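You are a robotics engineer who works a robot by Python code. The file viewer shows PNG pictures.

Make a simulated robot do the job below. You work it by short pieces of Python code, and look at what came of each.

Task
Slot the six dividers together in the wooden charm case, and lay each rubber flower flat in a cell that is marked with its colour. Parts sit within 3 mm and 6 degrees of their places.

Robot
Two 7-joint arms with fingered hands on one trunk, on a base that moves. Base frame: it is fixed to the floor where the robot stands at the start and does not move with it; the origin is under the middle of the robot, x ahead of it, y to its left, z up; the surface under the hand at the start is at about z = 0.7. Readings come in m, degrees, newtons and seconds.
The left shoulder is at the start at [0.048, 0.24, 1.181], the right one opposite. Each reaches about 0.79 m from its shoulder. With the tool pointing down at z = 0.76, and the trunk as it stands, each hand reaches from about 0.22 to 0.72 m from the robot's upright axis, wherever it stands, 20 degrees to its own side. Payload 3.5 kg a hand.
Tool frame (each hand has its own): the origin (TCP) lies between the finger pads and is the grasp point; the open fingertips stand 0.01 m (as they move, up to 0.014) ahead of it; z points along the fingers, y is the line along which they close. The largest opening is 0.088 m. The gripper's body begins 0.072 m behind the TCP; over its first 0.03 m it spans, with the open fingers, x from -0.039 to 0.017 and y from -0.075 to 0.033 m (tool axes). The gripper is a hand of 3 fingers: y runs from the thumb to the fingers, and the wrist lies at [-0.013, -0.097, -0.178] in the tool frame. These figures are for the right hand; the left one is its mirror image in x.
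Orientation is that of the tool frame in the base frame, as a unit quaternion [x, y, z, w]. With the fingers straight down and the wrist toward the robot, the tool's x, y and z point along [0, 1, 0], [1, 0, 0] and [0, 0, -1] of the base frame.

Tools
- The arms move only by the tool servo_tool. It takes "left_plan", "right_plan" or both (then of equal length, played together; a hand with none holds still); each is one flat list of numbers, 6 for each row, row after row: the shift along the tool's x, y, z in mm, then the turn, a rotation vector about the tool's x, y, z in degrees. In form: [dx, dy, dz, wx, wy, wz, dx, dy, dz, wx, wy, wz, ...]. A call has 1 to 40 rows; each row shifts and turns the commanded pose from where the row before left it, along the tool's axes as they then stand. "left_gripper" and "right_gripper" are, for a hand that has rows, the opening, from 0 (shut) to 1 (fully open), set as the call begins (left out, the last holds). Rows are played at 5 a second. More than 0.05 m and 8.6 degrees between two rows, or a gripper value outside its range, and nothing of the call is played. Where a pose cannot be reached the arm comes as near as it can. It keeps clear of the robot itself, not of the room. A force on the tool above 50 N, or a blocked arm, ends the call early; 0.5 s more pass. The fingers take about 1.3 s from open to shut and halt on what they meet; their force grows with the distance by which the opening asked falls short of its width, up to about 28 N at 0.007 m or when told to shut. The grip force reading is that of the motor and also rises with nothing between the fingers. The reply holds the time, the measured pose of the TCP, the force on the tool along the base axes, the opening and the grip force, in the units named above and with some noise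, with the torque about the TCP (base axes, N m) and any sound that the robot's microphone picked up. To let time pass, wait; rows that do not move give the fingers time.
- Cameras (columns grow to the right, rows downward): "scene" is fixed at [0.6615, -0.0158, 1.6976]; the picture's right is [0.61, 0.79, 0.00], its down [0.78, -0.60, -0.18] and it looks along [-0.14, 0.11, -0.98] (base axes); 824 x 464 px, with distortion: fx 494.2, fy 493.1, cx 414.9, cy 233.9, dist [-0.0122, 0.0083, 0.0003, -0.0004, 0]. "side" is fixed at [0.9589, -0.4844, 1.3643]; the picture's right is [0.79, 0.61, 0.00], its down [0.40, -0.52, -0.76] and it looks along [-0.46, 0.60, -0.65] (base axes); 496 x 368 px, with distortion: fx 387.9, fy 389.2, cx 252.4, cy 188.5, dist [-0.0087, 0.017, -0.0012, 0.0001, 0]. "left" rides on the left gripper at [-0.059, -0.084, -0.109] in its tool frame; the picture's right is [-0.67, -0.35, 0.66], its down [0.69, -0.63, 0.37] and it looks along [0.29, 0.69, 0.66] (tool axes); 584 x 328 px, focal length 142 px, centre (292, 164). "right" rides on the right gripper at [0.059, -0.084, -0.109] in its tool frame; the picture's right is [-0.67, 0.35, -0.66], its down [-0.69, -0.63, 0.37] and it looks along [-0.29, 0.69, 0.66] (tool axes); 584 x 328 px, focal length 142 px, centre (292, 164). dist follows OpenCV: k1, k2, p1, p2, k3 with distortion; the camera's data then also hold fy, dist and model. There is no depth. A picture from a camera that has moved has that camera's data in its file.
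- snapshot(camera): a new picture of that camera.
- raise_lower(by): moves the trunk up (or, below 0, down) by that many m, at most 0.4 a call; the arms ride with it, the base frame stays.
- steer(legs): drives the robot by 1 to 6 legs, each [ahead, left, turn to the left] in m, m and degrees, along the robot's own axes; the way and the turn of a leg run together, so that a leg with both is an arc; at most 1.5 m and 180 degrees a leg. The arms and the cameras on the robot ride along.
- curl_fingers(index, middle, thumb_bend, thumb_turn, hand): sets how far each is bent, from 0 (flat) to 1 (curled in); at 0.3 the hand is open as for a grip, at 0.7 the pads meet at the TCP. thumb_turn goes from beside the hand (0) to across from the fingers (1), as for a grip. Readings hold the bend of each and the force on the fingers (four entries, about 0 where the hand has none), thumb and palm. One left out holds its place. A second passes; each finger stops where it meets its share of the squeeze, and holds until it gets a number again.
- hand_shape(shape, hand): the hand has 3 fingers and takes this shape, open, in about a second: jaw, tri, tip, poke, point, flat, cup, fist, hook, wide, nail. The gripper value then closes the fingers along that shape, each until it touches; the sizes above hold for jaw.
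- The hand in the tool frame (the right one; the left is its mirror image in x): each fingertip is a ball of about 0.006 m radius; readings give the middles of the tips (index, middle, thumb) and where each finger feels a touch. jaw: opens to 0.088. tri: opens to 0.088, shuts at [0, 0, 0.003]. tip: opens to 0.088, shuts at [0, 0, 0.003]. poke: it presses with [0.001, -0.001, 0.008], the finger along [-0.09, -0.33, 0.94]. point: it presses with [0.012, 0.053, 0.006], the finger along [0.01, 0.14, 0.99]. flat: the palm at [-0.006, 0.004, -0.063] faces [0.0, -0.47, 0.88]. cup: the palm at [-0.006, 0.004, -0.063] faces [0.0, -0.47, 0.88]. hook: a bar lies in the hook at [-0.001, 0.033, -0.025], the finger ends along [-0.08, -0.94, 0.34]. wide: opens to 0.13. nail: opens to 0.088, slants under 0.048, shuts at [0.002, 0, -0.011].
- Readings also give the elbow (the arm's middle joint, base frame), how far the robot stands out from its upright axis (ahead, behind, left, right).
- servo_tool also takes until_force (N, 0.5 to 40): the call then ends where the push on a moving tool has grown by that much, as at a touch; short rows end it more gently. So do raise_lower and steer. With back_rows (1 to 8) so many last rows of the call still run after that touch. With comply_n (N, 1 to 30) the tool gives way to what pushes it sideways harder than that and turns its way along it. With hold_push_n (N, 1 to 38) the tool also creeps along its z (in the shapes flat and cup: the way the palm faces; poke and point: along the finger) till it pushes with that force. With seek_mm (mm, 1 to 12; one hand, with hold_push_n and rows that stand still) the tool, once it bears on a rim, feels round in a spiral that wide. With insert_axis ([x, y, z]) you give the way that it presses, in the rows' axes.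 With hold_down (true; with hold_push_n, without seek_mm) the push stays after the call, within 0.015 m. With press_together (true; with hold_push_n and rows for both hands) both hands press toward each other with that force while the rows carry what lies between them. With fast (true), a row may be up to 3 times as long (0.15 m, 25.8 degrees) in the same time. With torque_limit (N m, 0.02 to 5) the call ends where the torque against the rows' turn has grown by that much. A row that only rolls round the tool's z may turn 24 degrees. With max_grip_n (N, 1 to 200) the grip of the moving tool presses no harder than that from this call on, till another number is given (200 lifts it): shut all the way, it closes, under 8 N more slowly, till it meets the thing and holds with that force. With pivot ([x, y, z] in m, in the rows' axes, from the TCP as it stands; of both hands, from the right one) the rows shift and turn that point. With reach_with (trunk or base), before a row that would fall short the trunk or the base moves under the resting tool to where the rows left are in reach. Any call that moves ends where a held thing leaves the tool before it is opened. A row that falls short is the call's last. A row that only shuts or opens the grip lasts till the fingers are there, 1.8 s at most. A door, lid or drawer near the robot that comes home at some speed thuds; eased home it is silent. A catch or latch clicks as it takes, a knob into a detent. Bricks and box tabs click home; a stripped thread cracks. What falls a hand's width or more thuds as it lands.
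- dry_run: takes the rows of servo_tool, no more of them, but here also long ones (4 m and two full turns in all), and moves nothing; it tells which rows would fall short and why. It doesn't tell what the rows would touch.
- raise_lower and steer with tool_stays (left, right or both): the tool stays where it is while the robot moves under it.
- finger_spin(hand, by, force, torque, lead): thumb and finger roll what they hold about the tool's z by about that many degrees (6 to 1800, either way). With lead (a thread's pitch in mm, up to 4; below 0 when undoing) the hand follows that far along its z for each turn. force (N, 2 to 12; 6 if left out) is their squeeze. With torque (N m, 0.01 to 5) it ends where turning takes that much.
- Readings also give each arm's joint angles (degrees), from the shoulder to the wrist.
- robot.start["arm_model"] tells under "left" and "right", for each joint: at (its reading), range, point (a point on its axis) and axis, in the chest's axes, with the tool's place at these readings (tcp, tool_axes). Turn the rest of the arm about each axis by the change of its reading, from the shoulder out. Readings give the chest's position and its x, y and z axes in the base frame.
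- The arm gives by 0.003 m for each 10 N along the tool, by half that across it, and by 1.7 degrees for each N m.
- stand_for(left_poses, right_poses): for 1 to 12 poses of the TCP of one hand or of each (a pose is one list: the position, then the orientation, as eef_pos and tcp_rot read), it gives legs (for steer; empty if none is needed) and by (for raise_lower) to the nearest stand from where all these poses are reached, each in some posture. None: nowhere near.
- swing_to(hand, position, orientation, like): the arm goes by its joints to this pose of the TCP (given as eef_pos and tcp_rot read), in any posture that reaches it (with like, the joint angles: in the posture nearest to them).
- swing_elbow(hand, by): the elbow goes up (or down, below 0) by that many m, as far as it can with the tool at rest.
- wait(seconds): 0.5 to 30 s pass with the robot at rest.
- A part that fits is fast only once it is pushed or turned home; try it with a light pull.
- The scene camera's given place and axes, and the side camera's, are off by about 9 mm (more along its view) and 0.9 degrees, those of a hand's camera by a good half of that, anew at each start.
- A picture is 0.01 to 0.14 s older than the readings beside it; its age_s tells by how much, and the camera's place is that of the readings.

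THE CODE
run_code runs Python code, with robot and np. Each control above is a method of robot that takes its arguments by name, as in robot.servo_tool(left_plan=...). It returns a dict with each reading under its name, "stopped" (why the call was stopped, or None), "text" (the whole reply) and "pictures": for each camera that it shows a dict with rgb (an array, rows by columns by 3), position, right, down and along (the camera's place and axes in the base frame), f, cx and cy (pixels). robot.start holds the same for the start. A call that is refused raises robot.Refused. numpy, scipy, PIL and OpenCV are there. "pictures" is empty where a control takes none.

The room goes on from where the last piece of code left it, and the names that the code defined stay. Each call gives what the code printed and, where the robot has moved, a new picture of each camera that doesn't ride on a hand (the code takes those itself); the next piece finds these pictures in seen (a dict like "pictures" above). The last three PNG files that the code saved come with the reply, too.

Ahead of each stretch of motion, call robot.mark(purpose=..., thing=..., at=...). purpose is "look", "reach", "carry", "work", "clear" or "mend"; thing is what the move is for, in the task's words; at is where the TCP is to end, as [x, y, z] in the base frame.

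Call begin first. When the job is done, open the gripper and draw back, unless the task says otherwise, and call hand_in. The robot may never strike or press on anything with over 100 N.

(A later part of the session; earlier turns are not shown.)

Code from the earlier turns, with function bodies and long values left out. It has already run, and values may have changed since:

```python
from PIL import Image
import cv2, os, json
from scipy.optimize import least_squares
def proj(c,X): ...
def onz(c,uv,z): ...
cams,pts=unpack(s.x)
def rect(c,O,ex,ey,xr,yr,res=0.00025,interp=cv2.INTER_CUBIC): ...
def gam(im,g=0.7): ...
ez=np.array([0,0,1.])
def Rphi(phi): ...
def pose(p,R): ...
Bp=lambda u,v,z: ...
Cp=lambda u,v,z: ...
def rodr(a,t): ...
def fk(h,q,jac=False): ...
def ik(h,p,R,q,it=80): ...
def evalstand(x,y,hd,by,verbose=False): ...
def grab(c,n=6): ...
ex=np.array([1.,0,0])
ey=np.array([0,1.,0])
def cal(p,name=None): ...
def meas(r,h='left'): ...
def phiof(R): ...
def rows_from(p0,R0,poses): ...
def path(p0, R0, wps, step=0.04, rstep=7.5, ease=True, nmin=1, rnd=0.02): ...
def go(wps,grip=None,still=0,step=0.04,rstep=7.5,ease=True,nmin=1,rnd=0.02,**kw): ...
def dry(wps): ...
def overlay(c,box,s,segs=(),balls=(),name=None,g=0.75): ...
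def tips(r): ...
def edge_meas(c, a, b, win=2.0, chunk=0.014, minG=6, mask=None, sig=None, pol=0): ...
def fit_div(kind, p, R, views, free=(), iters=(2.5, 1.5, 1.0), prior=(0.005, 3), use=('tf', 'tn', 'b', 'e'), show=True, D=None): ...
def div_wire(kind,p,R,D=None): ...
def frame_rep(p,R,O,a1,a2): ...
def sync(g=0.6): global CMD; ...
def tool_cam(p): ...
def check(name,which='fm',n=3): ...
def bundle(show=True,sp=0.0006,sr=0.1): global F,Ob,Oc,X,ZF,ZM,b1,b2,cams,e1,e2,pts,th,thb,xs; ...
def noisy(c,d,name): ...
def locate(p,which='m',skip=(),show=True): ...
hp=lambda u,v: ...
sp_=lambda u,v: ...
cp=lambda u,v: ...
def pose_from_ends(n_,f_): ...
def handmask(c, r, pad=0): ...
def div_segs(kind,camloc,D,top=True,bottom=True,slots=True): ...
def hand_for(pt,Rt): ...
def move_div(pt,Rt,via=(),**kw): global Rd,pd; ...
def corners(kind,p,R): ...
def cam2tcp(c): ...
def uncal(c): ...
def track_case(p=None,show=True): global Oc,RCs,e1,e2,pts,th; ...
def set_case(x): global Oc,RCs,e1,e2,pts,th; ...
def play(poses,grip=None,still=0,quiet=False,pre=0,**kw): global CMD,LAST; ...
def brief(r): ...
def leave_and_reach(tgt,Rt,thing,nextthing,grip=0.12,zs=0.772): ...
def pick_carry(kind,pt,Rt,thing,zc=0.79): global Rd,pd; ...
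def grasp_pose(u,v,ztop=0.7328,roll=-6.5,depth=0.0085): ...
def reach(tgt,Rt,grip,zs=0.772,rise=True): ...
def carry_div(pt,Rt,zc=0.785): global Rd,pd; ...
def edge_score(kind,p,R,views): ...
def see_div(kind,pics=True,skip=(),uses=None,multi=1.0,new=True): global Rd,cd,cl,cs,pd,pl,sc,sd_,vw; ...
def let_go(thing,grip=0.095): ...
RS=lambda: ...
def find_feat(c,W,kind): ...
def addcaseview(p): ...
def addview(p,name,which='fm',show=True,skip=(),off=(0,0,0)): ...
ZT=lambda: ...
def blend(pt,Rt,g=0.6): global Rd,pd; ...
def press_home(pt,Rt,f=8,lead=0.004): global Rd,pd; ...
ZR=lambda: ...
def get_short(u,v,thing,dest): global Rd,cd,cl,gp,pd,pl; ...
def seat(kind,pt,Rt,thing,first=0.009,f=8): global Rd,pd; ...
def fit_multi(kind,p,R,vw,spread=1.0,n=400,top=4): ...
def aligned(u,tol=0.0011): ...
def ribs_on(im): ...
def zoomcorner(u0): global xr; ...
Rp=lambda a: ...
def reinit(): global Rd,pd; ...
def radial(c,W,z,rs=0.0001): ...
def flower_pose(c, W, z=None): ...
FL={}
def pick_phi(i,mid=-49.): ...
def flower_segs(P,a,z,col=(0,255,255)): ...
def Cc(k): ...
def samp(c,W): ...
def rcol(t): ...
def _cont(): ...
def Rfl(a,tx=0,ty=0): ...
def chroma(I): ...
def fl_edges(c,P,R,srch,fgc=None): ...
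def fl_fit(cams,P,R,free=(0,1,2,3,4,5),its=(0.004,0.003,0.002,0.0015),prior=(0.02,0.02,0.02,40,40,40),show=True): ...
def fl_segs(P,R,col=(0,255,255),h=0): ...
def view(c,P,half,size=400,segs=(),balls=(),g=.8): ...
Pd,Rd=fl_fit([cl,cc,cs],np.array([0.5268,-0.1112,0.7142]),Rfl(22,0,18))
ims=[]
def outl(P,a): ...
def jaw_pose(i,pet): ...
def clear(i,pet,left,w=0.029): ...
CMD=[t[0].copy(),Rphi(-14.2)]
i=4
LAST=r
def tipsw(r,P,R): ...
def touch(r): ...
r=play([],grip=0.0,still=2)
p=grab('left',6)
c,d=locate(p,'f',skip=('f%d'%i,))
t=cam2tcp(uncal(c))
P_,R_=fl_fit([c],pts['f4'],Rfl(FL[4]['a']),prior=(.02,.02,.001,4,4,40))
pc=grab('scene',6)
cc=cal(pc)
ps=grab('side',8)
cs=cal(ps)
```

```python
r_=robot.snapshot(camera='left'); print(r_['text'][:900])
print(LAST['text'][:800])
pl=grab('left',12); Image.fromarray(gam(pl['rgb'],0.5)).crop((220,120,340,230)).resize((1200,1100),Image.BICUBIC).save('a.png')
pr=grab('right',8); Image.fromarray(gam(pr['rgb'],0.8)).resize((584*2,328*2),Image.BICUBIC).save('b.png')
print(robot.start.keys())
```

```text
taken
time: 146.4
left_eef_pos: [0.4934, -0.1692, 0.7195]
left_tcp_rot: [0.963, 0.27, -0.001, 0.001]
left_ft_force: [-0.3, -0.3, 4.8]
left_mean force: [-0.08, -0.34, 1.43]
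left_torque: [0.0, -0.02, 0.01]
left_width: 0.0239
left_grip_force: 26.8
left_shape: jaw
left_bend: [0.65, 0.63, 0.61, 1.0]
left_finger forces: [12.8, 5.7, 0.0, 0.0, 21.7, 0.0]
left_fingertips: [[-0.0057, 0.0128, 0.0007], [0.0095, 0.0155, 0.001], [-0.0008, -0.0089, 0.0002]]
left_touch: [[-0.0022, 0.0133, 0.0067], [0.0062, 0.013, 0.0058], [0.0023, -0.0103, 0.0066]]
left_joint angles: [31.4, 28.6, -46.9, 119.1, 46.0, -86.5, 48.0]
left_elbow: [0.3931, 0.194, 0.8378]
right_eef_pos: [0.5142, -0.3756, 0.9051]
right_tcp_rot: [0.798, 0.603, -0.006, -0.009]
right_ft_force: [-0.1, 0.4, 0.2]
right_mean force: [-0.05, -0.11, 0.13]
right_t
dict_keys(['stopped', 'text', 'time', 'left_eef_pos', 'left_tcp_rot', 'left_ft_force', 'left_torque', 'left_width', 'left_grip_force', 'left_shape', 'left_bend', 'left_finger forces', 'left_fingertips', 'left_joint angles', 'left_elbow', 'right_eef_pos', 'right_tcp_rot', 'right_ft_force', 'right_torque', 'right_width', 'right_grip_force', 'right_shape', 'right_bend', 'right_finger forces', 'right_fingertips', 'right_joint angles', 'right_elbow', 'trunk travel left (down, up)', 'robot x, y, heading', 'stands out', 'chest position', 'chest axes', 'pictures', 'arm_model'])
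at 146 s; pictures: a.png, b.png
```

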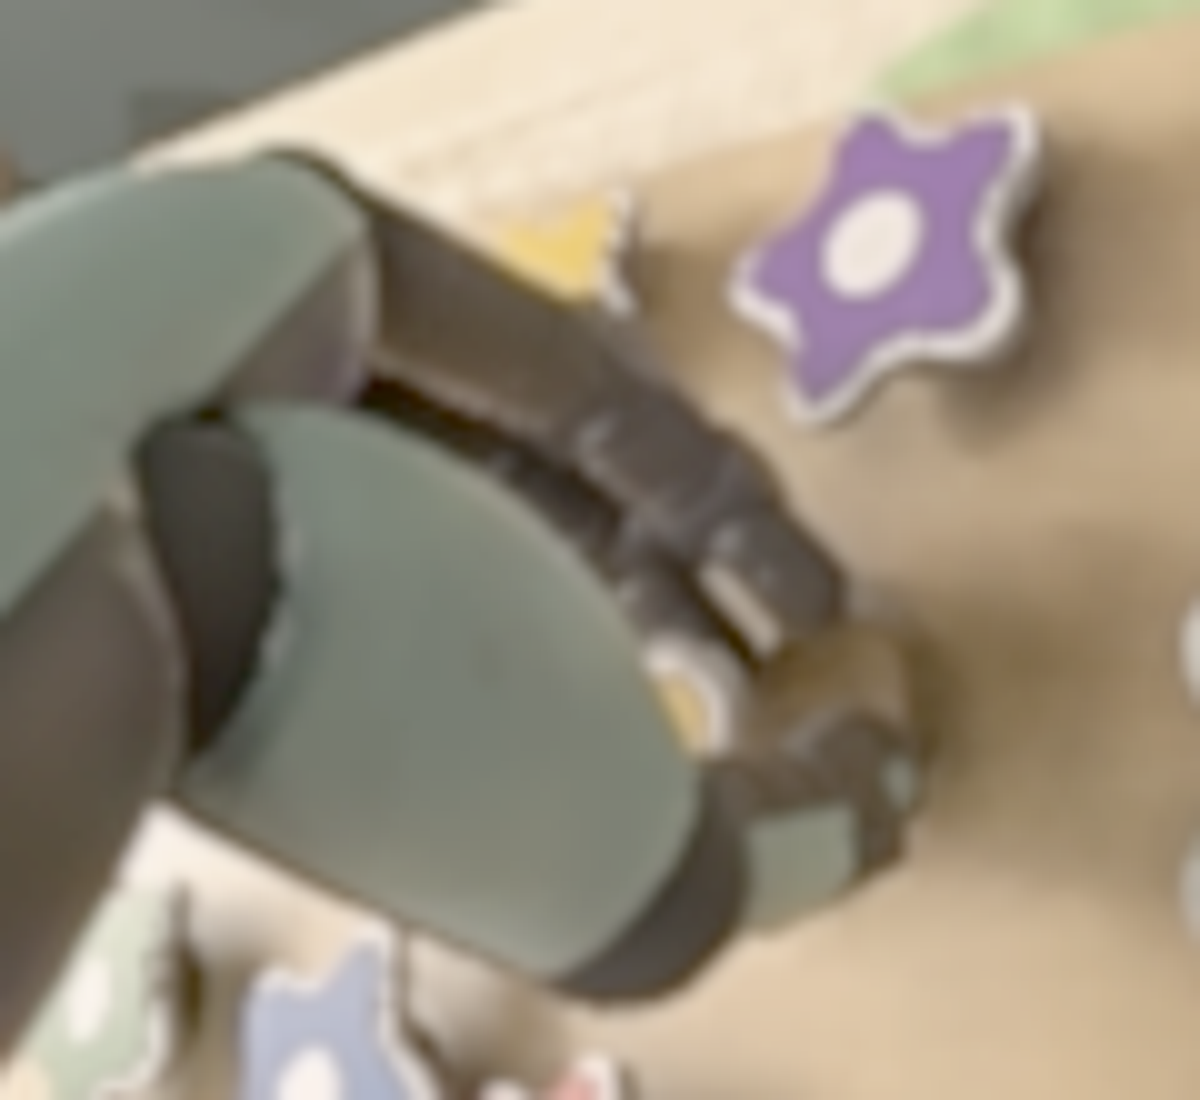

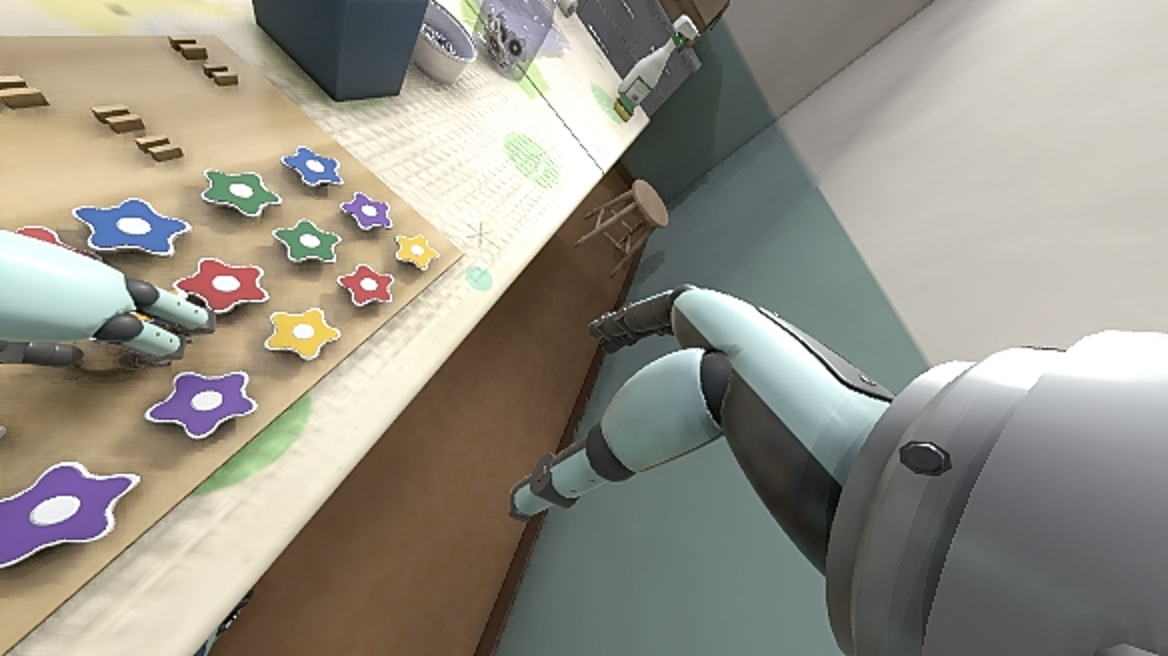

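```python
def track_board(pc=None,show=True):
    global FL,pts
    pc=pc or grab('scene',4); c=cal(pc); A_=[];B_=[]
    for k in range(15):
        n='f%d'%k
        if n not in pts: continue
        f=find_feat(c,pts[n],'f')
        if f is not None: f=find_feat(c,f[1],'f')
        if f is not None: A_.append(pts[n][:2]); B_.append(f[1][:2])
    A_=np.array(A_);B_=np.array(B_); m=A_.mean(0)
    def T(x,A): return (A-m)@np.array([[np.cos(x[2]),np.sin(x[2])],[-np.sin(x[2]),np.cos(x[2])]])+m+x[:2]
    so=least_squares(lambda x:np.r_[((T(x,A_)-B_)/0.0002).ravel(),x[2]/0.02],np.zeros(3),loss='soft_l1',x_scale=.001); x=so.x
    if show: print('board',len(A_),np.round(x[:2]*1e3,2),round(np.degrees(x[2]),2),'rms',round(np.sqrt(np.mean(so.fun**2))*.2,2))
    for k in range(15):
        FL[k]['p']=np.r_[T(x,FL[k]['p'][:2][None])[0],ZF]; FL[k]['a']+=np.degrees(x[2])
        if 'f%d'%k in pts: pts['f%d'%k]=FL[k]['p'].copy()
pts.pop('f4',None)
robot.mark(purpose='mend',thing='yellow flower',at=[float(CMD[0][0]),float(CMD[0][1]),0.752])
r=play([],grip=0.45,still=2); touch(r)
r=go([(np.r_[CMD[0][:2],0.752],CMD[1])],step=0.015)
r=robot.hand_shape(shape='nail',hand='left'); LAST=r; touch(r)
track_board()
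pc=grab('scene',6); cc=cal(pc); ps=grab('side',8); cs=cal(ps); pl=grab('left',6); cl,d=locate(pl,'f'); pr=grab('right',6); cr,d=locate(pr,'f')
W=np.array([0.52,-0.14,0.714])
Image.fromarray(np.vstack([np.hstack([view(c_,W,0.07,600) for c_ in cs_]) for cs_ in ((cc,cs),(cl,cr))])).save('a.png')
```

```text
t 148.2 stop  | p [ 0.4937 -0.1689  0.7193] phi -58.68 m-c [ 0.7 -0.9  0.7] [0.05 0.25 0.03] | F [0.2, -0.1, -0.2] w 0.0397 g 0.1 ff [0.1, 0.0, 0.0, 0.0, 0.1, 0.0] elbz 0.8378
tips [[-0.0052, 0.026, 0.0028], [0.0088, 0.0265, 0.002], [0.0005, -0.0267, 0.0021]] []
t 149.5 stop  | p [ 0.4931 -0.1694  0.7504] phi -58.68 m-c [ 0.1 -1.4 -1.6] [0.05 0.25 0.03] | F [1.1, -0.5, -0.5] w 0.0397 g 0.1 ff [0.0, 0.0, 0.1, 0.0, 0.0, 0.0] elbz 0.8443
tips [[-0.001, 0.0488, 0.0017], [0.0074, -0.0027, -0.0377], [-0.0005, -0.05, 0.0011]] []
board 10 [ 2.95 -1.34] 0.35 rms 0.14
locate 6 [ 0.02  0.23 -0.06] [-1.49  1.46  1.51] rms px 0.31
locate 11 [0.12 0.01 0.05] [ 1.1   0.61 -0.12] rms px 0.15
at 153 s; pictures: scene, side, a.png
```

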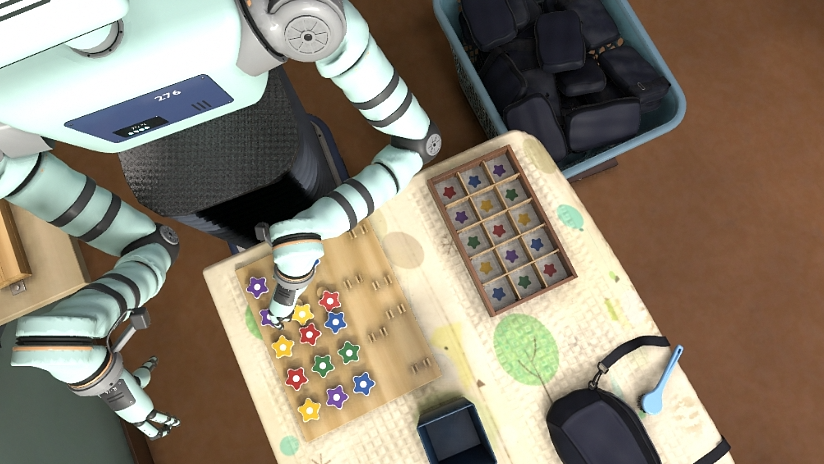

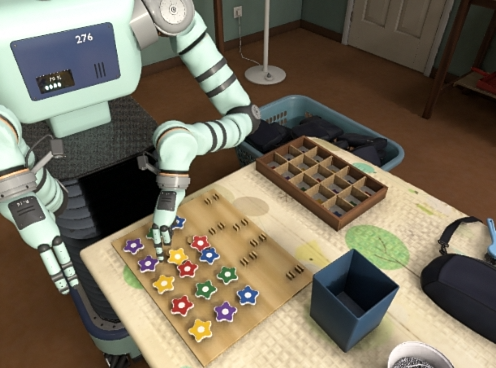

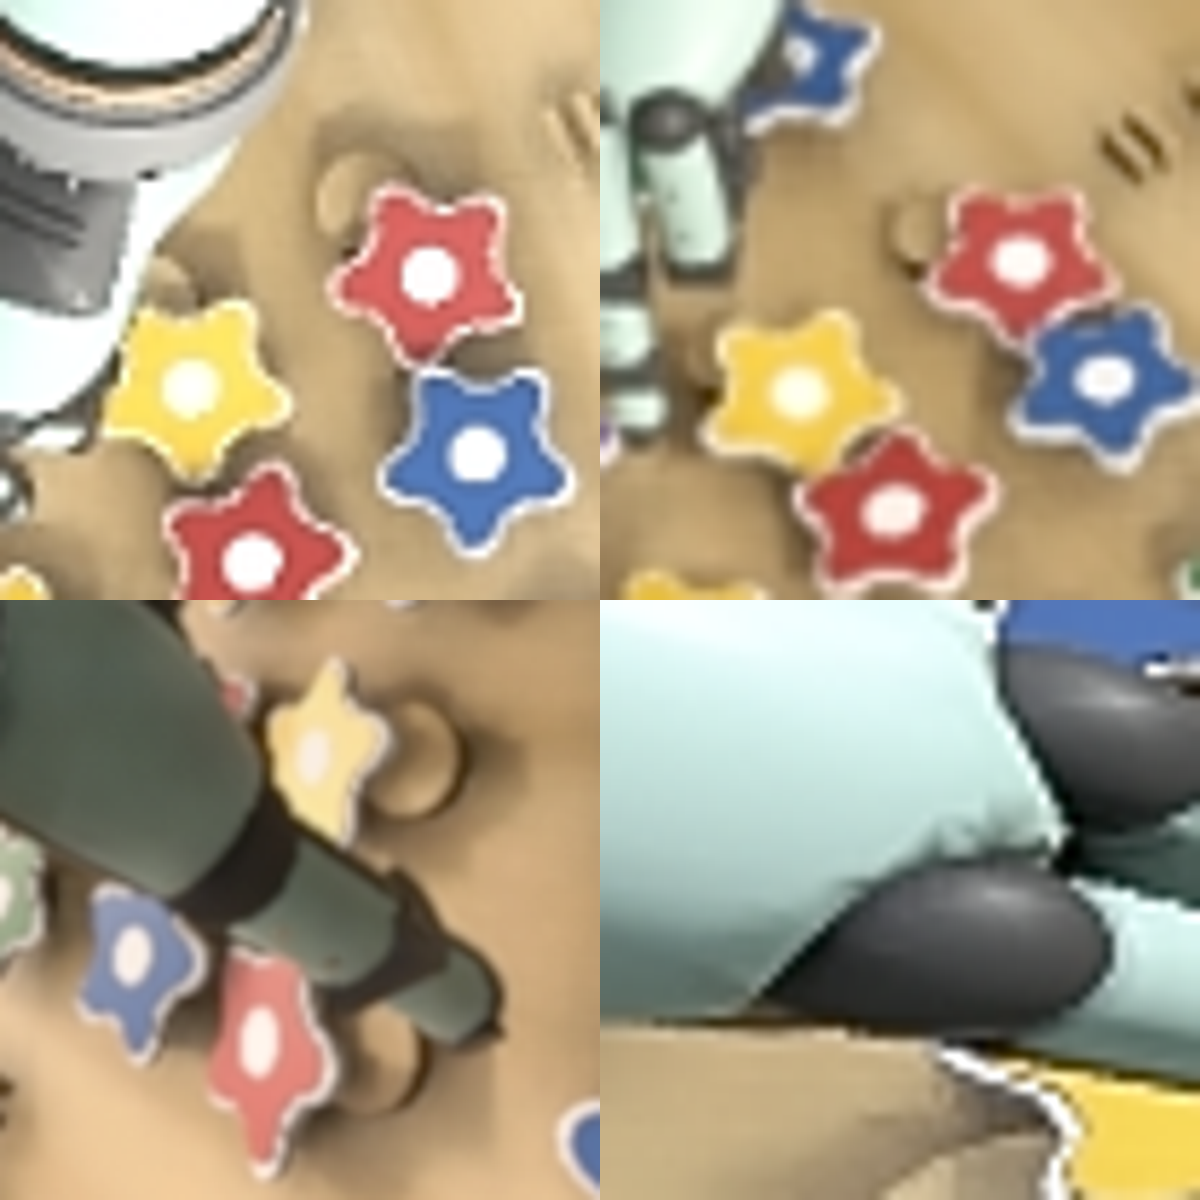

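```python
pl=grab('left',16); cl,d=locate(pl,'f')
f=find_feat(cc,np.array([0.519,-0.160,0.714]),'f'); print(f)
print(flower_pose(cc,f[1]))
Py,Ry=fl_fit([cl,cc,cs],f[1],Rfl(flower_pose(cc,f[1]),-5,15))
Pd,Rd=fl_fit([cl,cc,cs],Pd+np.array([0.0024,-0.002,0]),Rd)
ims=[]
for k in (4,5):
    row=[]
    for z in (0.7135,0.712,0.707,0.704):
        im=gam(rect(cl,np.r_[FL[k]['p'][:2],z],ex,ey,(-0.018,0.018),(-0.018,0.018),0.00012),0.6).copy()[:300,:300]
        im=np.ascontiguousarray(im); cv2.circle(im,(150,150),100,(0,255,255),1); row.append(im)
    ims.append(np.hstack(row))
Image.fromarray(np.vstack(ims)).save('a.png')
Image.fromarray(np.hstack([view(c_,(Py+Pd)/2,0.06,400,fl_segs(Pd,Rd)+fl_segs(Py,Ry)) for c_ in (cl,cc,cs)])).save('b.png')
Image.fromarray(gam(pl['rgb'],0.8)).resize((584*2,328*2),Image.BICUBIC).save('c.png')
```

```text
locate 6 [ 0.02  0.23 -0.06] [-1.5   1.47  1.51] rms px 0.31
None
Traceback (most recent call last):
  File "code96", line 3, in <module>
    print(flower_pose(cc,f[1]))
                         ~^^^
TypeError: 'NoneType' object is not subscriptable
at 156 s; pictures: none, as the robot has not moved
```

```python
W=np.array([0.52,-0.14,0.714]); u=proj(cc,W)[0]; n=int(0.07/np.linalg.norm(W-cc['t'])*cc['f'])
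q=np.array([int(u[0])-n,int(u[1])-n])+np.array([190,388])*2*n/600-.5
P0=onz(cc,q,0.714); P0=np.array(P0).ravel(); print(P0,flower_pose(cc,P0))
Py,Ry=fl_fit([cl,cc,cs],P0,Rfl(flower_pose(cc,P0),-2,15))
Pd,Rd=fl_fit([cl,cc,cs],Pd+np.array([0.0024,-0.002,0]),Rd)
ims=[]
for k in (4,5):
    row=[]
    for z in (0.7135,0.712,0.707,0.704):
        im=gam(rect(cl,np.r_[FL[k]['p'][:2],z],ex,ey,(-0.018,0.018),(-0.018,0.018),0.00012),0.6).copy()[:300,:300]
        im=np.ascontiguousarray(im); cv2.circle(im,(150,150),100,(0,255,255),1); row.append(im)
    ims.append(np.hstack(row))
Image.fromarray(np.vstack(ims)).save('a.png')
Image.fromarray(np.hstack([view(c_,(Py+Pd)/2,0.06,400,fl_segs(Pd,Rd)+fl_segs(Py,Ry)) for c_ in (cl,cc,cs)])).save('b.png')
Image.fromarray(gam(pl['rgb'],0.8)).resize((584*2,328*2),Image.BICUBIC).save('c.png')
```

```text
[ 0.5173 -0.1719  0.714 ] 38.869584793311134
n [10, 97, 66] P [ 0.5173 -0.1717  0.7139] a 39.1 normal [ 0.004 -0.051  0.999] tilt 2.9 rms 0.34
n [63, 115, 56] P [ 0.5297 -0.1138  0.7145] a 27.5 normal [ 0.227 -0.02   0.974] tilt 13.2 rms 0.28
at 156 s; pictures: a.png, b.png, c.png
```

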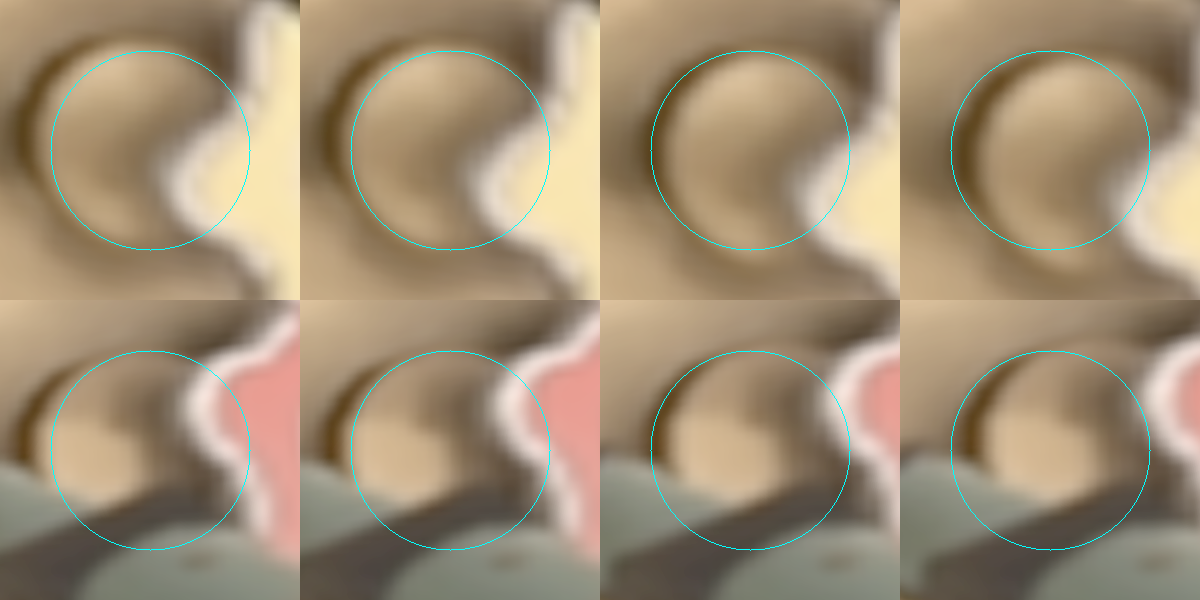

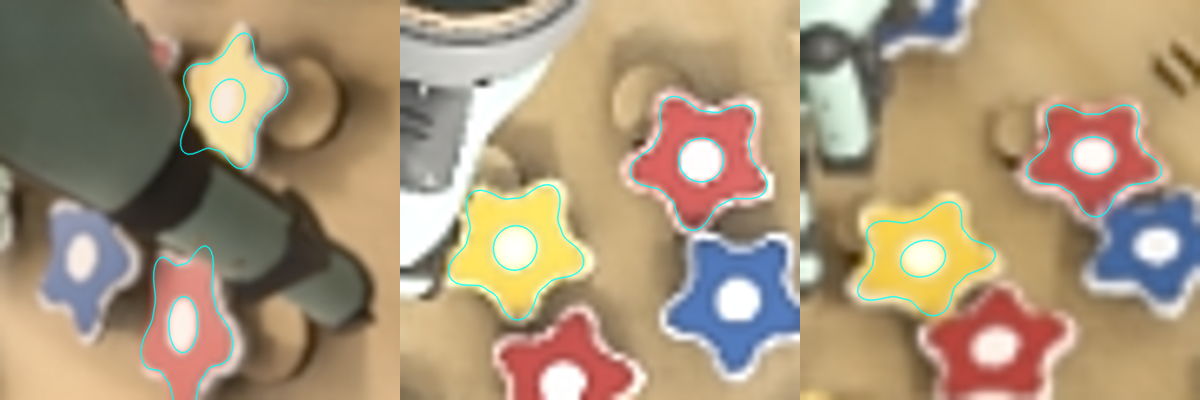

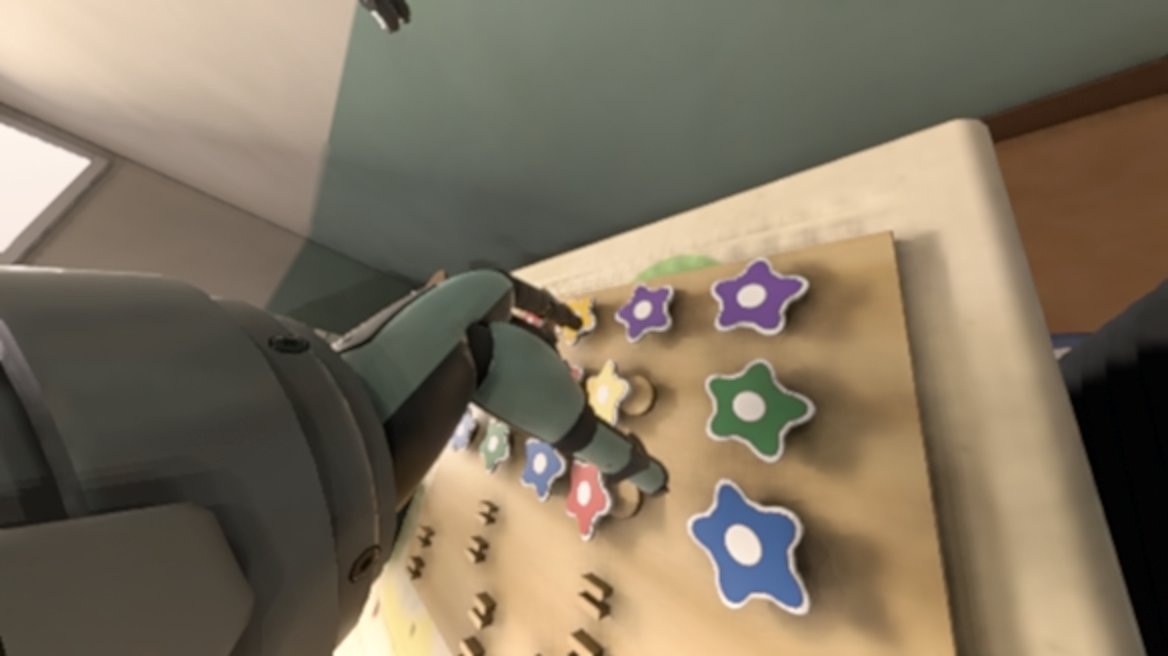

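```python
t=cam2tcp(uncal(cl)); print(t[0]-CMD[0]); CMD[0]=CMD[0]+0.7*(t[0]-CMD[0])
Py=np.array([0.5172,-0.1718,0.7143]); Ry=Rfl(39.0,1,11)
phi=39.0+72-180; Rg=Rphi(phi)
g=Py[:2]-0.0018*Rg[:2,1]
robot.mark(purpose='mend',thing='yellow flower',at=[float(g[0]),float(g[1]),0.712])
r=go([(np.r_[g,0.738],Rg)],grip=0.535,step=0.015,still=1); touch(r)
pl=grab('left',8); cl,d=locate(pl,'f'); t=cam2tcp(uncal(cl)); print(t[0]-CMD[0])
pr=grab('right',6); cr,d=locate(pr,'f'); ps=grab('side',8); cs=cal(ps)
Image.fromarray(np.hstack([view(cl,t[0]-0.01*ez,0.05,600,balls=tipsw(r,*t),g=0.55),view(cs,t[0],0.05,600,balls=tipsw(r,*t))])).save('a.png')
Image.fromarray(gam(pr['rgb'],0.7)).crop((0,100,160,230)).resize((1120,910),Image.BICUBIC).save('b.png')
```

```text
[-0.0008  0.0002  0.0002]
t 157.3 stop  | p [ 0.5182 -0.1718  0.7365] phi -68.91 m-c [ 1.6 -1.7 -1.5] [-0.09 -0.13  0.09] | F [-0.8, 0.0, -0.4] w 0.0477 g 0.1 ff [0.1, 0.0, 0.1, 0.0, 0.0, 0.0] elbz 0.8566
tips [[0.0008, 0.0288, -0.011], [0.0067, -0.0033, -0.0403], [-0.0001, -0.0315, -0.0094]] []
locate 6 [ 0.    0.21 -0.05] [-0.73  0.26  1.22] rms px 0.42
[ 0.0002 -0.0004 -0.0003]
locate 9 [0.15 0.02 0.07] [ 1.14  0.59 -0.12] rms px 0.16
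at 157 s; pictures: scene, side, a.png, b.png
```

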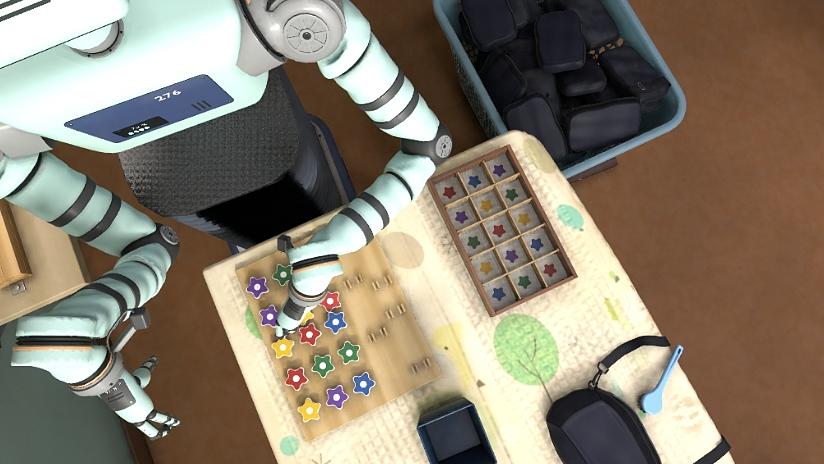

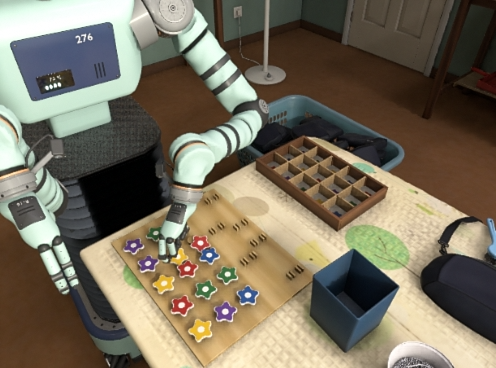

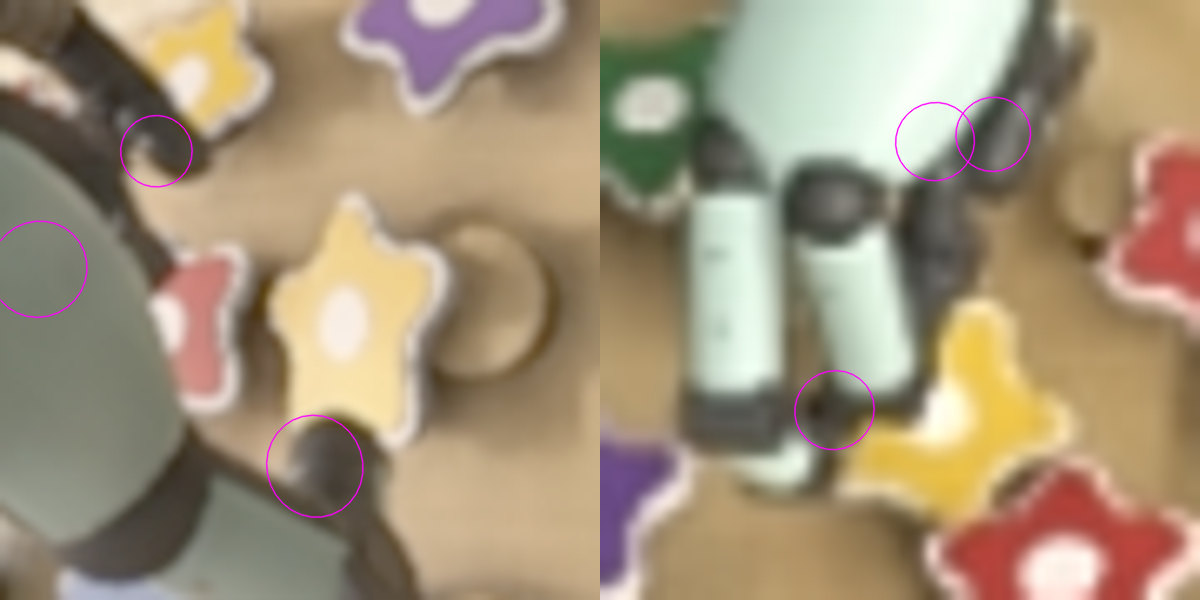

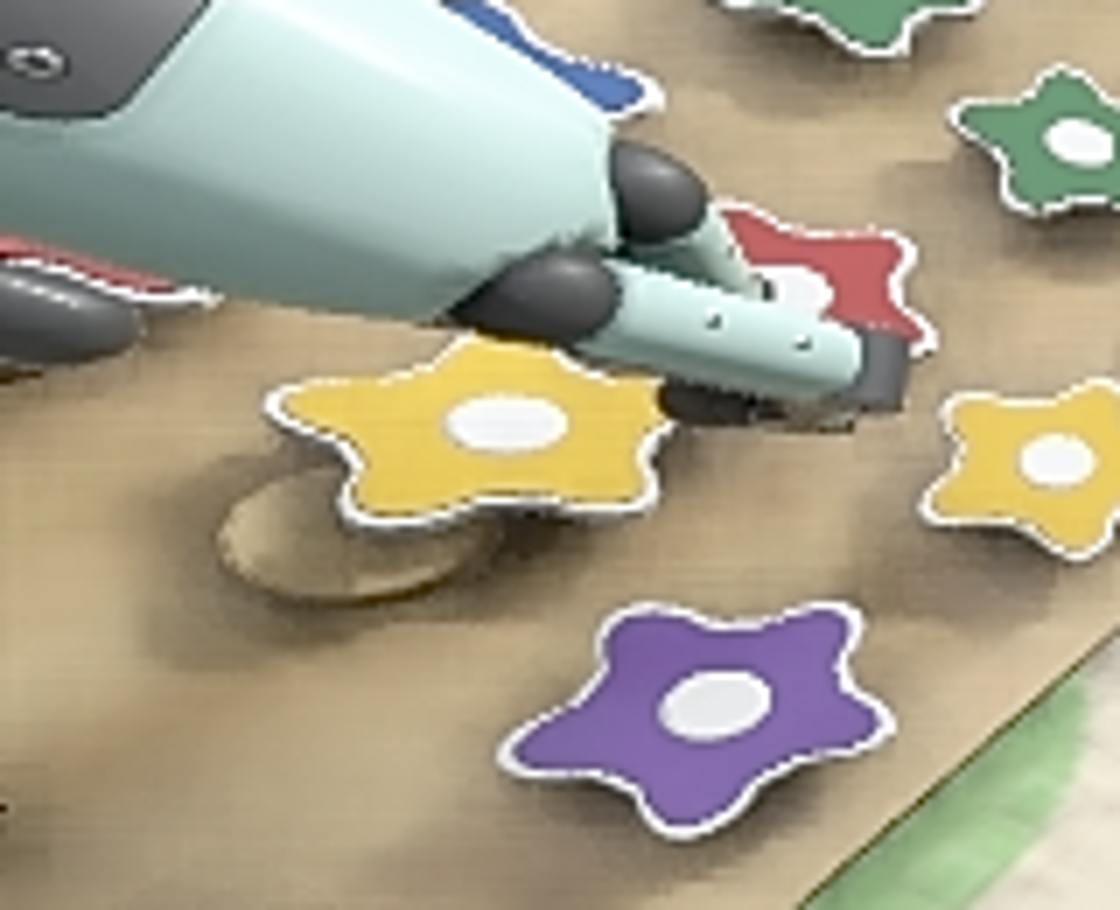

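```python
def profile(c,t,x=0.0,name=None,g=0.5,r=None):
    O=t[0]+x*t[1][:,0]; res=0.00015
    im=np.ascontiguousarray(gam(rect(c,O,t[1][:,1],-t[1][:,2],(-0.075,0.075),(-0.025,0.045),res),g))
    for y in range(-70,71,10):
        X_=int((y*1e-3+0.075)/res); cv2.line(im,(X_,0),(X_,im.shape[0]),(0,160,160) if y else (0,255,255),1); cv2.putText(im,str(y),(X_+2,12),0,0.4,(255,0,0))
    for z in range(-40,21,10):
        Y_=int((0.045+z*1e-3)/res); cv2.line(im,(0,Y_),(im.shape[1],Y_),(0,160,160) if z else (0,255,255),1); cv2.putText(im,str(z),(2,Y_-2),0,0.4,(255,0,0))
    if r is not None:
        for q in r['left_fingertips']: cv2.circle(im,(int((q[1]+0.075)/res),int((0.045+q[2])/res)),3,(255,0,255),-1)
    if name: Image.fromarray(im).save(name)
    return im
_=profile(cl,t,0,'a.png',r=r)
```

```text
at 157 s; pictures: a.png
```

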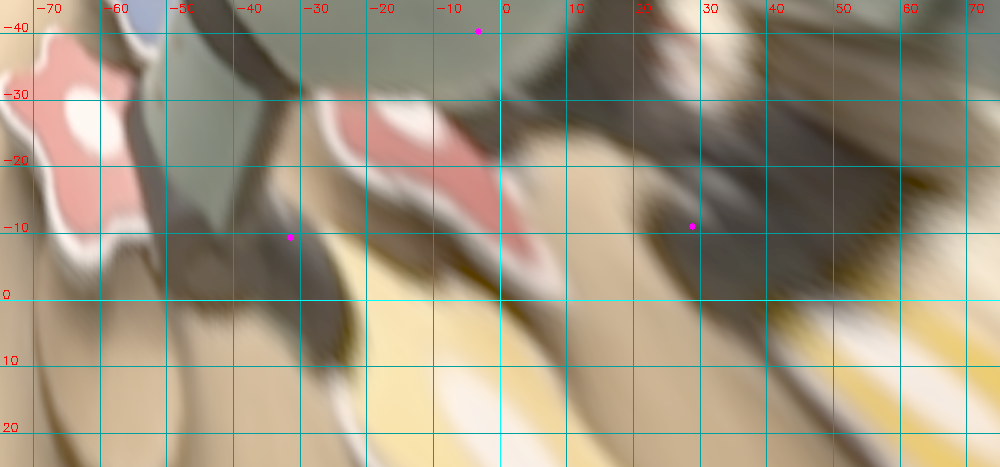

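```python
def jaw_pose(i,nd):   # nd: direction of the notch that takes the two fingers
    ph=nd-2.3; R=Rphi(ph); return ph,R,FL[i]['p'][:2]-(R@np.array([0.0011,0.0022,0]))[:2]
TILT={4:(Py,39.0),5:(Pd,27.5)}
def clear(i,nd,left,w=0.0305):
    ph,R,g=jaw_pose(i,nd); o={}
    for j in left:
        if j==i: continue
        Q=outl(*TILT[j]) if j in TILT else outl(FL[j]['p'],FL[j]['a'])
        for nm,(x,y,rad) in dict(I=(-.005,w+.001,.007),M=(.009,w+.001,.007),T=(0,-w-.001,.008)).items():
            c_=g+(R@np.array([x,y,0]))[:2]; d=np.linalg.norm(Q-c_,axis=1).min()-rad
            if d<0.004: o[(j,nm)]=float(round(d*1e3,1))
    return o
for i in range(15):
    if i in TILT: continue
    for k in (0,-1,-2,-3):
        nd=FL[i]['a']+36+72*k
        if -112<nd<3: print(i,FL[i]['col'],round(nd,1),clear(i,nd,range(15)))
```

```text
0 purple -0.1 {}
0 purple -72.1 {(1, 'T'): 2.9}
1 green -5.8 {}
1 green -77.8 {(0, 'I'): 2.4, (2, 'T'): 0.0}
2 blue -43.7 {}
3 purple -45.0 {}
6 yellow -28.4 {}
6 yellow -100.4 {(7, 'T'): -5.6}
7 red -48.5 {(4, 'T'): -6.7}
8 blue -3.0 {(5, 'T'): -5.6}
8 blue -75.0 {(7, 'I'): -2.4}
9 red -65.0 {}
10 green -68.7 {(9, 'I'): 0.7, (11, 'T'): 2.3}
11 green -23.5 {}
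11 green -95.5 {(10, 'I'): 0.4, (10, 'M'): 1.1}
12 yellow -26.0 {}
12 yellow -98.0 {(13, 'T'): -6.1}
13 purple -55.1 {}
14 blue -51.8 {}
at 157 s; pictures: none, as the robot has not moved
```

```python
def hand_fix(which='f',skip=(),gain=0.7,n=4):
    p=grab('left',n); c,d=locate(p,which,skip=skip); t=cam2tcp(uncal(c)); e=t[0]-CMD[0]
    print('  cam-CMD',np.round(e*1e3,1),'dphi %.2f'%(phiof(t[1])-phiof(CMD[1])),'read-CMD',np.round((meas(LAST)[0]-CMD[0])*1e3,1))
    CMD[0]=CMD[0]+gain*e
    return c,t
i=6; nd=FL[i]['a']+36-72; phi,Rg,g=jaw_pose(i,nd); ZG=0.7200
robot.mark(purpose='reach',thing='yellow flower',at=list(map(float,np.r_[g,ZG])))
r=robot.hand_shape(shape='jaw',hand='left'); LAST=r
r=go([(np.r_[CMD[0][:2]*.3+g*.7,0.748],Rg),(np.r_[g,0.746],Rg),(np.r_[g,0.737],Rg)],grip=0.56,step=0.03,rnd=0.008); touch(r)
c,t=hand_fix()
DZ=0.0025
def tipsw(r,P,R): return [(P+R@np.array(t)-DZ*ez,0.006) for t in r['left_fingertips']]
Image.fromarray(np.hstack([view(c,pts['f%d'%i],0.06,600,balls=tipsw(r,*t)),view(c,pts['f%d'%i],0.06,600,fl_segs(pts['f%d'%i],Rfl(FL[i]['a'])),balls=tipsw(r,np.r_[g,ZG],Rg))])).save('a.png')
```

```text
t 160.3 stop  | p [ 0.5445 -0.2377  0.7359] phi -30.67 m-c [ 0.2 -1.3 -1.1] [-0.21  0.14  0.06] | F [0.6, 0.3, 0.8] w 0.0496 g 0.0 ff [0.1, 0.0, 0.1, 0.0, 0.1, 0.1] elbz 0.8351
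tips [[-0.0053, 0.0303, 0.0044], [0.0081, 0.0307, 0.0032], [0.0002, -0.0311, 0.003]] []
locate 5 [0.02 0.02 0.14] [-1.86  0.47 -0.58] rms px 0.19
  cam-CMD [-0.1 -0.6 -0.3] dphi 0.16 read-CMD [ 0.2 -1.3 -1.1]
at 160 s; pictures: scene, side, a.png
```

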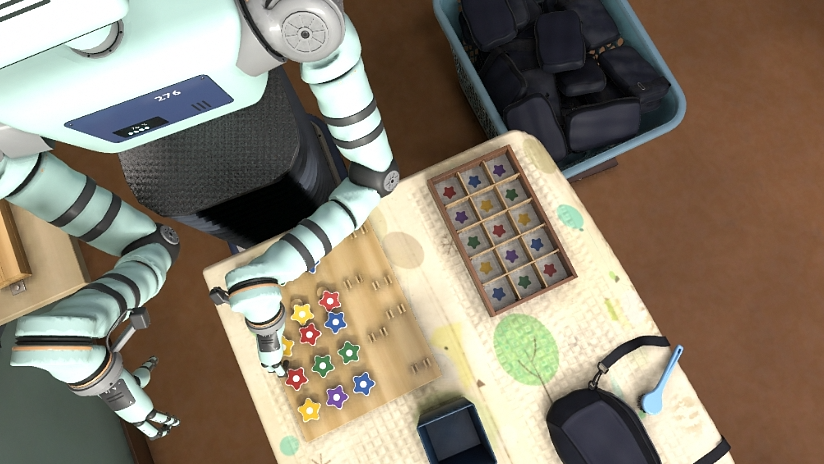

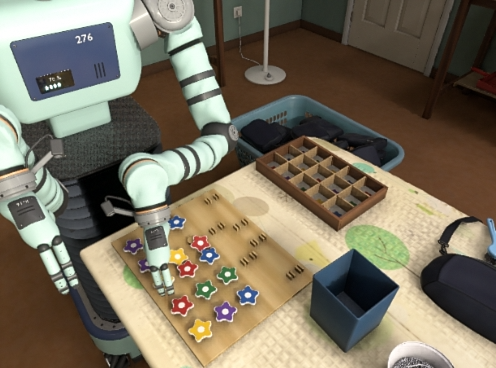

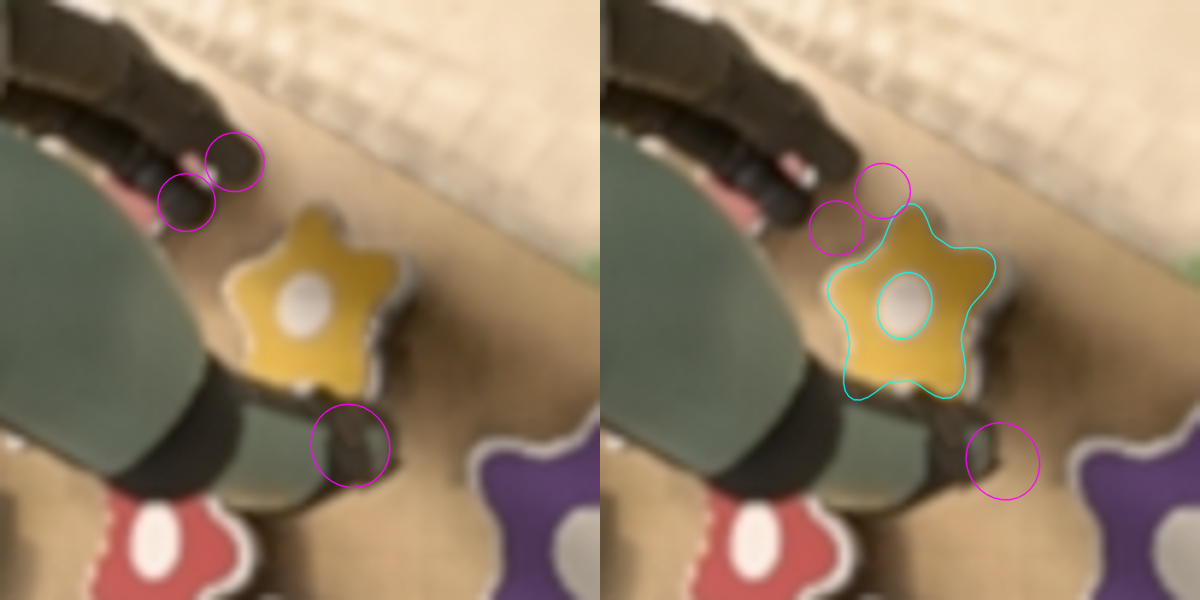

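```python
r=go([(np.r_[g,ZG+0.0003],Rg)],step=0.008,still=0,quiet=True)
c,t=hand_fix(skip=('f%d'%i,),gain=0.0)
r=play([],grip=0.0,still=3,max_grip_n=4); touch(r)
r=robot.wait(seconds=0.6); LAST=r; brief(r); touch(r)
c,t=hand_fix(skip=('f%d'%i,),gain=0.0)
P_,R_=fl_fit([c],pts['f%d'%i],Rfl(FL[i]['a']),prior=(.02,.02,.001,4,4,40))
print('moved',(P_-pts['f%d'%i])*1e3,'in hand',t[1].T@(P_-t[0]))
Image.fromarray(np.hstack([view(c,pts['f%d'%i],0.04,600,g=0.5),view(c,pts['f%d'%i],0.04,600,fl_segs(P_,R_),balls=tipsw(r,*t))])).save('a.png')
```

```text
locate 4 [ 0.08 -0.08  0.19] [-0.56  0.32  1.42] rms px 0.07
  cam-CMD [ 0.2 -0.3  1.1] dphi 0.14 read-CMD [ 1.5 -0.8  1.5]
t 162.7 stop  | p [ 0.5446 -0.236   0.7201] phi -30.82 m-c [ 0.3  0.4 -0.2] [-0.21  0.14 -0.1 ] | F [-1.1, -0.3, -0.1] w 0.0375 g 2.5 ff [1.9, 1.5, 0.1, 0.0, 3.0, 0.0] elbz 0.8336
tips [[-0.005, 0.024, 0.0034], [0.0087, 0.0235, 0.0023], [0.001, -0.0258, 0.0027]] ['left_touch: [[-0.0041, 0.0198, 0.0029], [0.0093, 0.0206, 0.0037], [0.0021, -0.0225, 0.0032]]']
t 163.3 stop  | p [ 0.5446 -0.236   0.7202] phi -30.82 m-c [ 0.3  0.4 -0.1] [-0.21  0.14 -0.1 ] | F [-0.3, -0.4, 0.1] w 0.0375 g 3.2 ff [1.8, 1.6, 0.1, 0.0, 2.9, 0.0] elbz 0.8336
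tips [[-0.005, 0.024, 0.0034], [0.0087, 0.0235, 0.0023], [0.0001, -0.0267, 0.0028]] ['left_touch: [[-0.0053, 0.0191, 0.0022], [0.0086, 0.0183, 0.0028], [0.0014, -0.0218, 0.002]]']
locate 4 [ 0.09 -0.1   0.18] [-0.54  0.3   1.27] rms px 0.07
  cam-CMD [ 0.4 -0.   0.4] dphi 0.14 read-CMD [ 0.3  0.4 -0.1]
n [10] P [ 0.5474 -0.2359  0.7174] a 2.5 normal [-0.009  0.015  1.   ] tilt 1.0 rms 0.12
moved [ 0.6327  0.6679 -0.2676] in hand [0.0018 0.0021 0.0034]
at 163 s; pictures: scene, side, a.png
```

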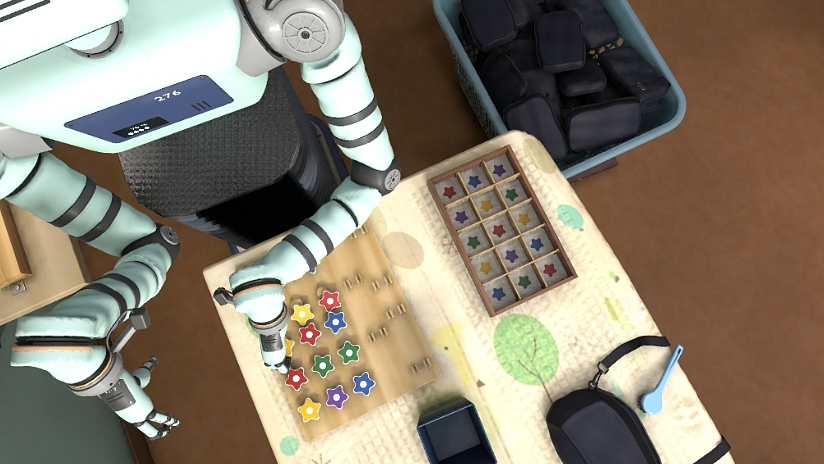

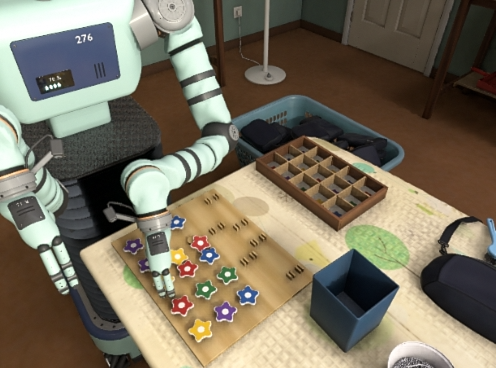

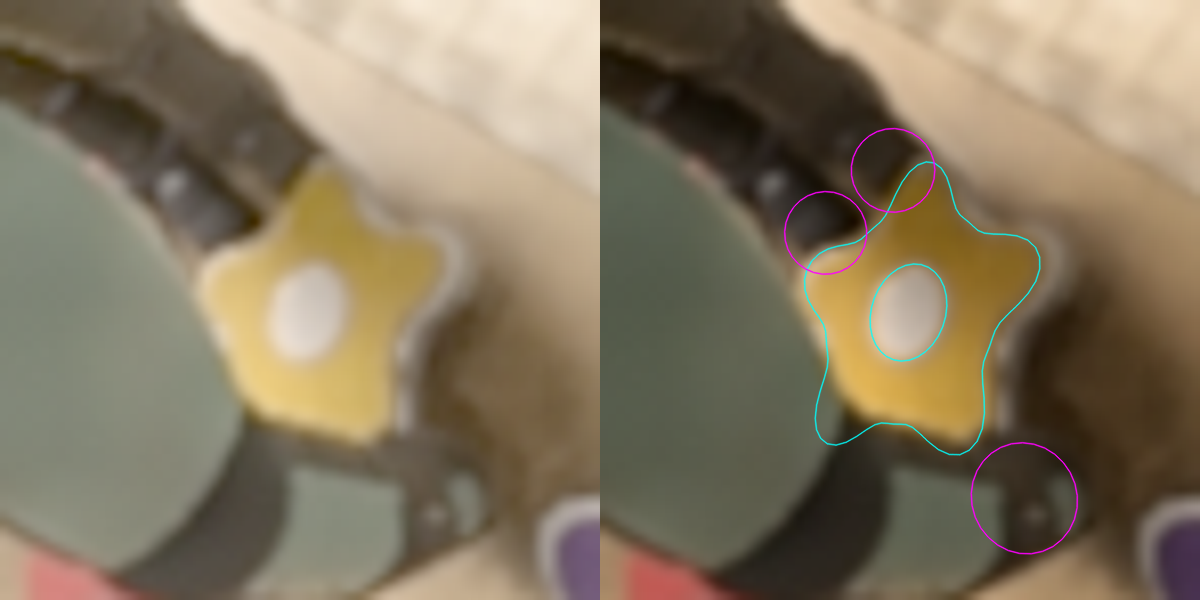

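```python
def cellp(k): return Cp((k//3-2)*0.057,(k%3-1)*0.057,ZM)
track_case()
k=9
robot.mark(purpose='carry',thing='yellow flower',at=list(map(float,np.r_[cellp(k)[:2],0.746])))
r=go([(np.r_[CMD[0][:2],0.729],Rg)],step=0.005,ease=False); touch(r)
c,t=hand_fix(skip=('f%d'%i,),gain=0.0)
P_,R_=fl_fit([c],pts['f%d'%i]+0.009*ez,Rfl(FL[i]['a']),prior=(.02,.02,.002,4,4,40))
print('in hand',t[1].T@(P_-t[0]))
Image.fromarray(np.hstack([view(c,P_,0.04,600,g=0.5),view(c,P_,0.04,600,fl_segs(P_,R_),balls=tipsw(r,*t))])).save('a.png')
```

```text
case 15 shift [ 0.   -0.06] 0.024 rms mm 0.19
t 164.1 stop  | p [ 0.5448 -0.2385  0.729 ] phi -30.82 m-c [ 0.5 -2.1  0. ] [-0.21  0.14 -0.1 ] | F [-0.1, 0.2, 0.3] w 0.0375 g 3.4 ff [1.9, 1.6, 0.0, 0.1, 2.8, 0.0] elbz 0.8344
tips [[-0.005, 0.024, 0.0034], [0.0087, 0.0235, 0.0023], [-0.0001, -0.0261, 0.0015]] ['left_touch: [[-0.0057, 0.0193, 0.0046], [0.0087, 0.0191, 0.0037], [0.0029, -0.0218, 0.0021]]']
locate 4 [ 0.02 -0.03  0.25] [-0.89  0.2  -0.65] rms px 0.09
  cam-CMD [ 0.1 -1.   0.5] dphi 0.14 read-CMD [ 0.5 -2.1  0. ]
n [9] P [ 0.5466 -0.2368  0.7271] a 3.2 normal [-0.041  0.002  0.999] tilt 2.4 rms 0.10
in hand [0.0016 0.0016 0.0024]
at 164 s; pictures: scene, side, a.png
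```

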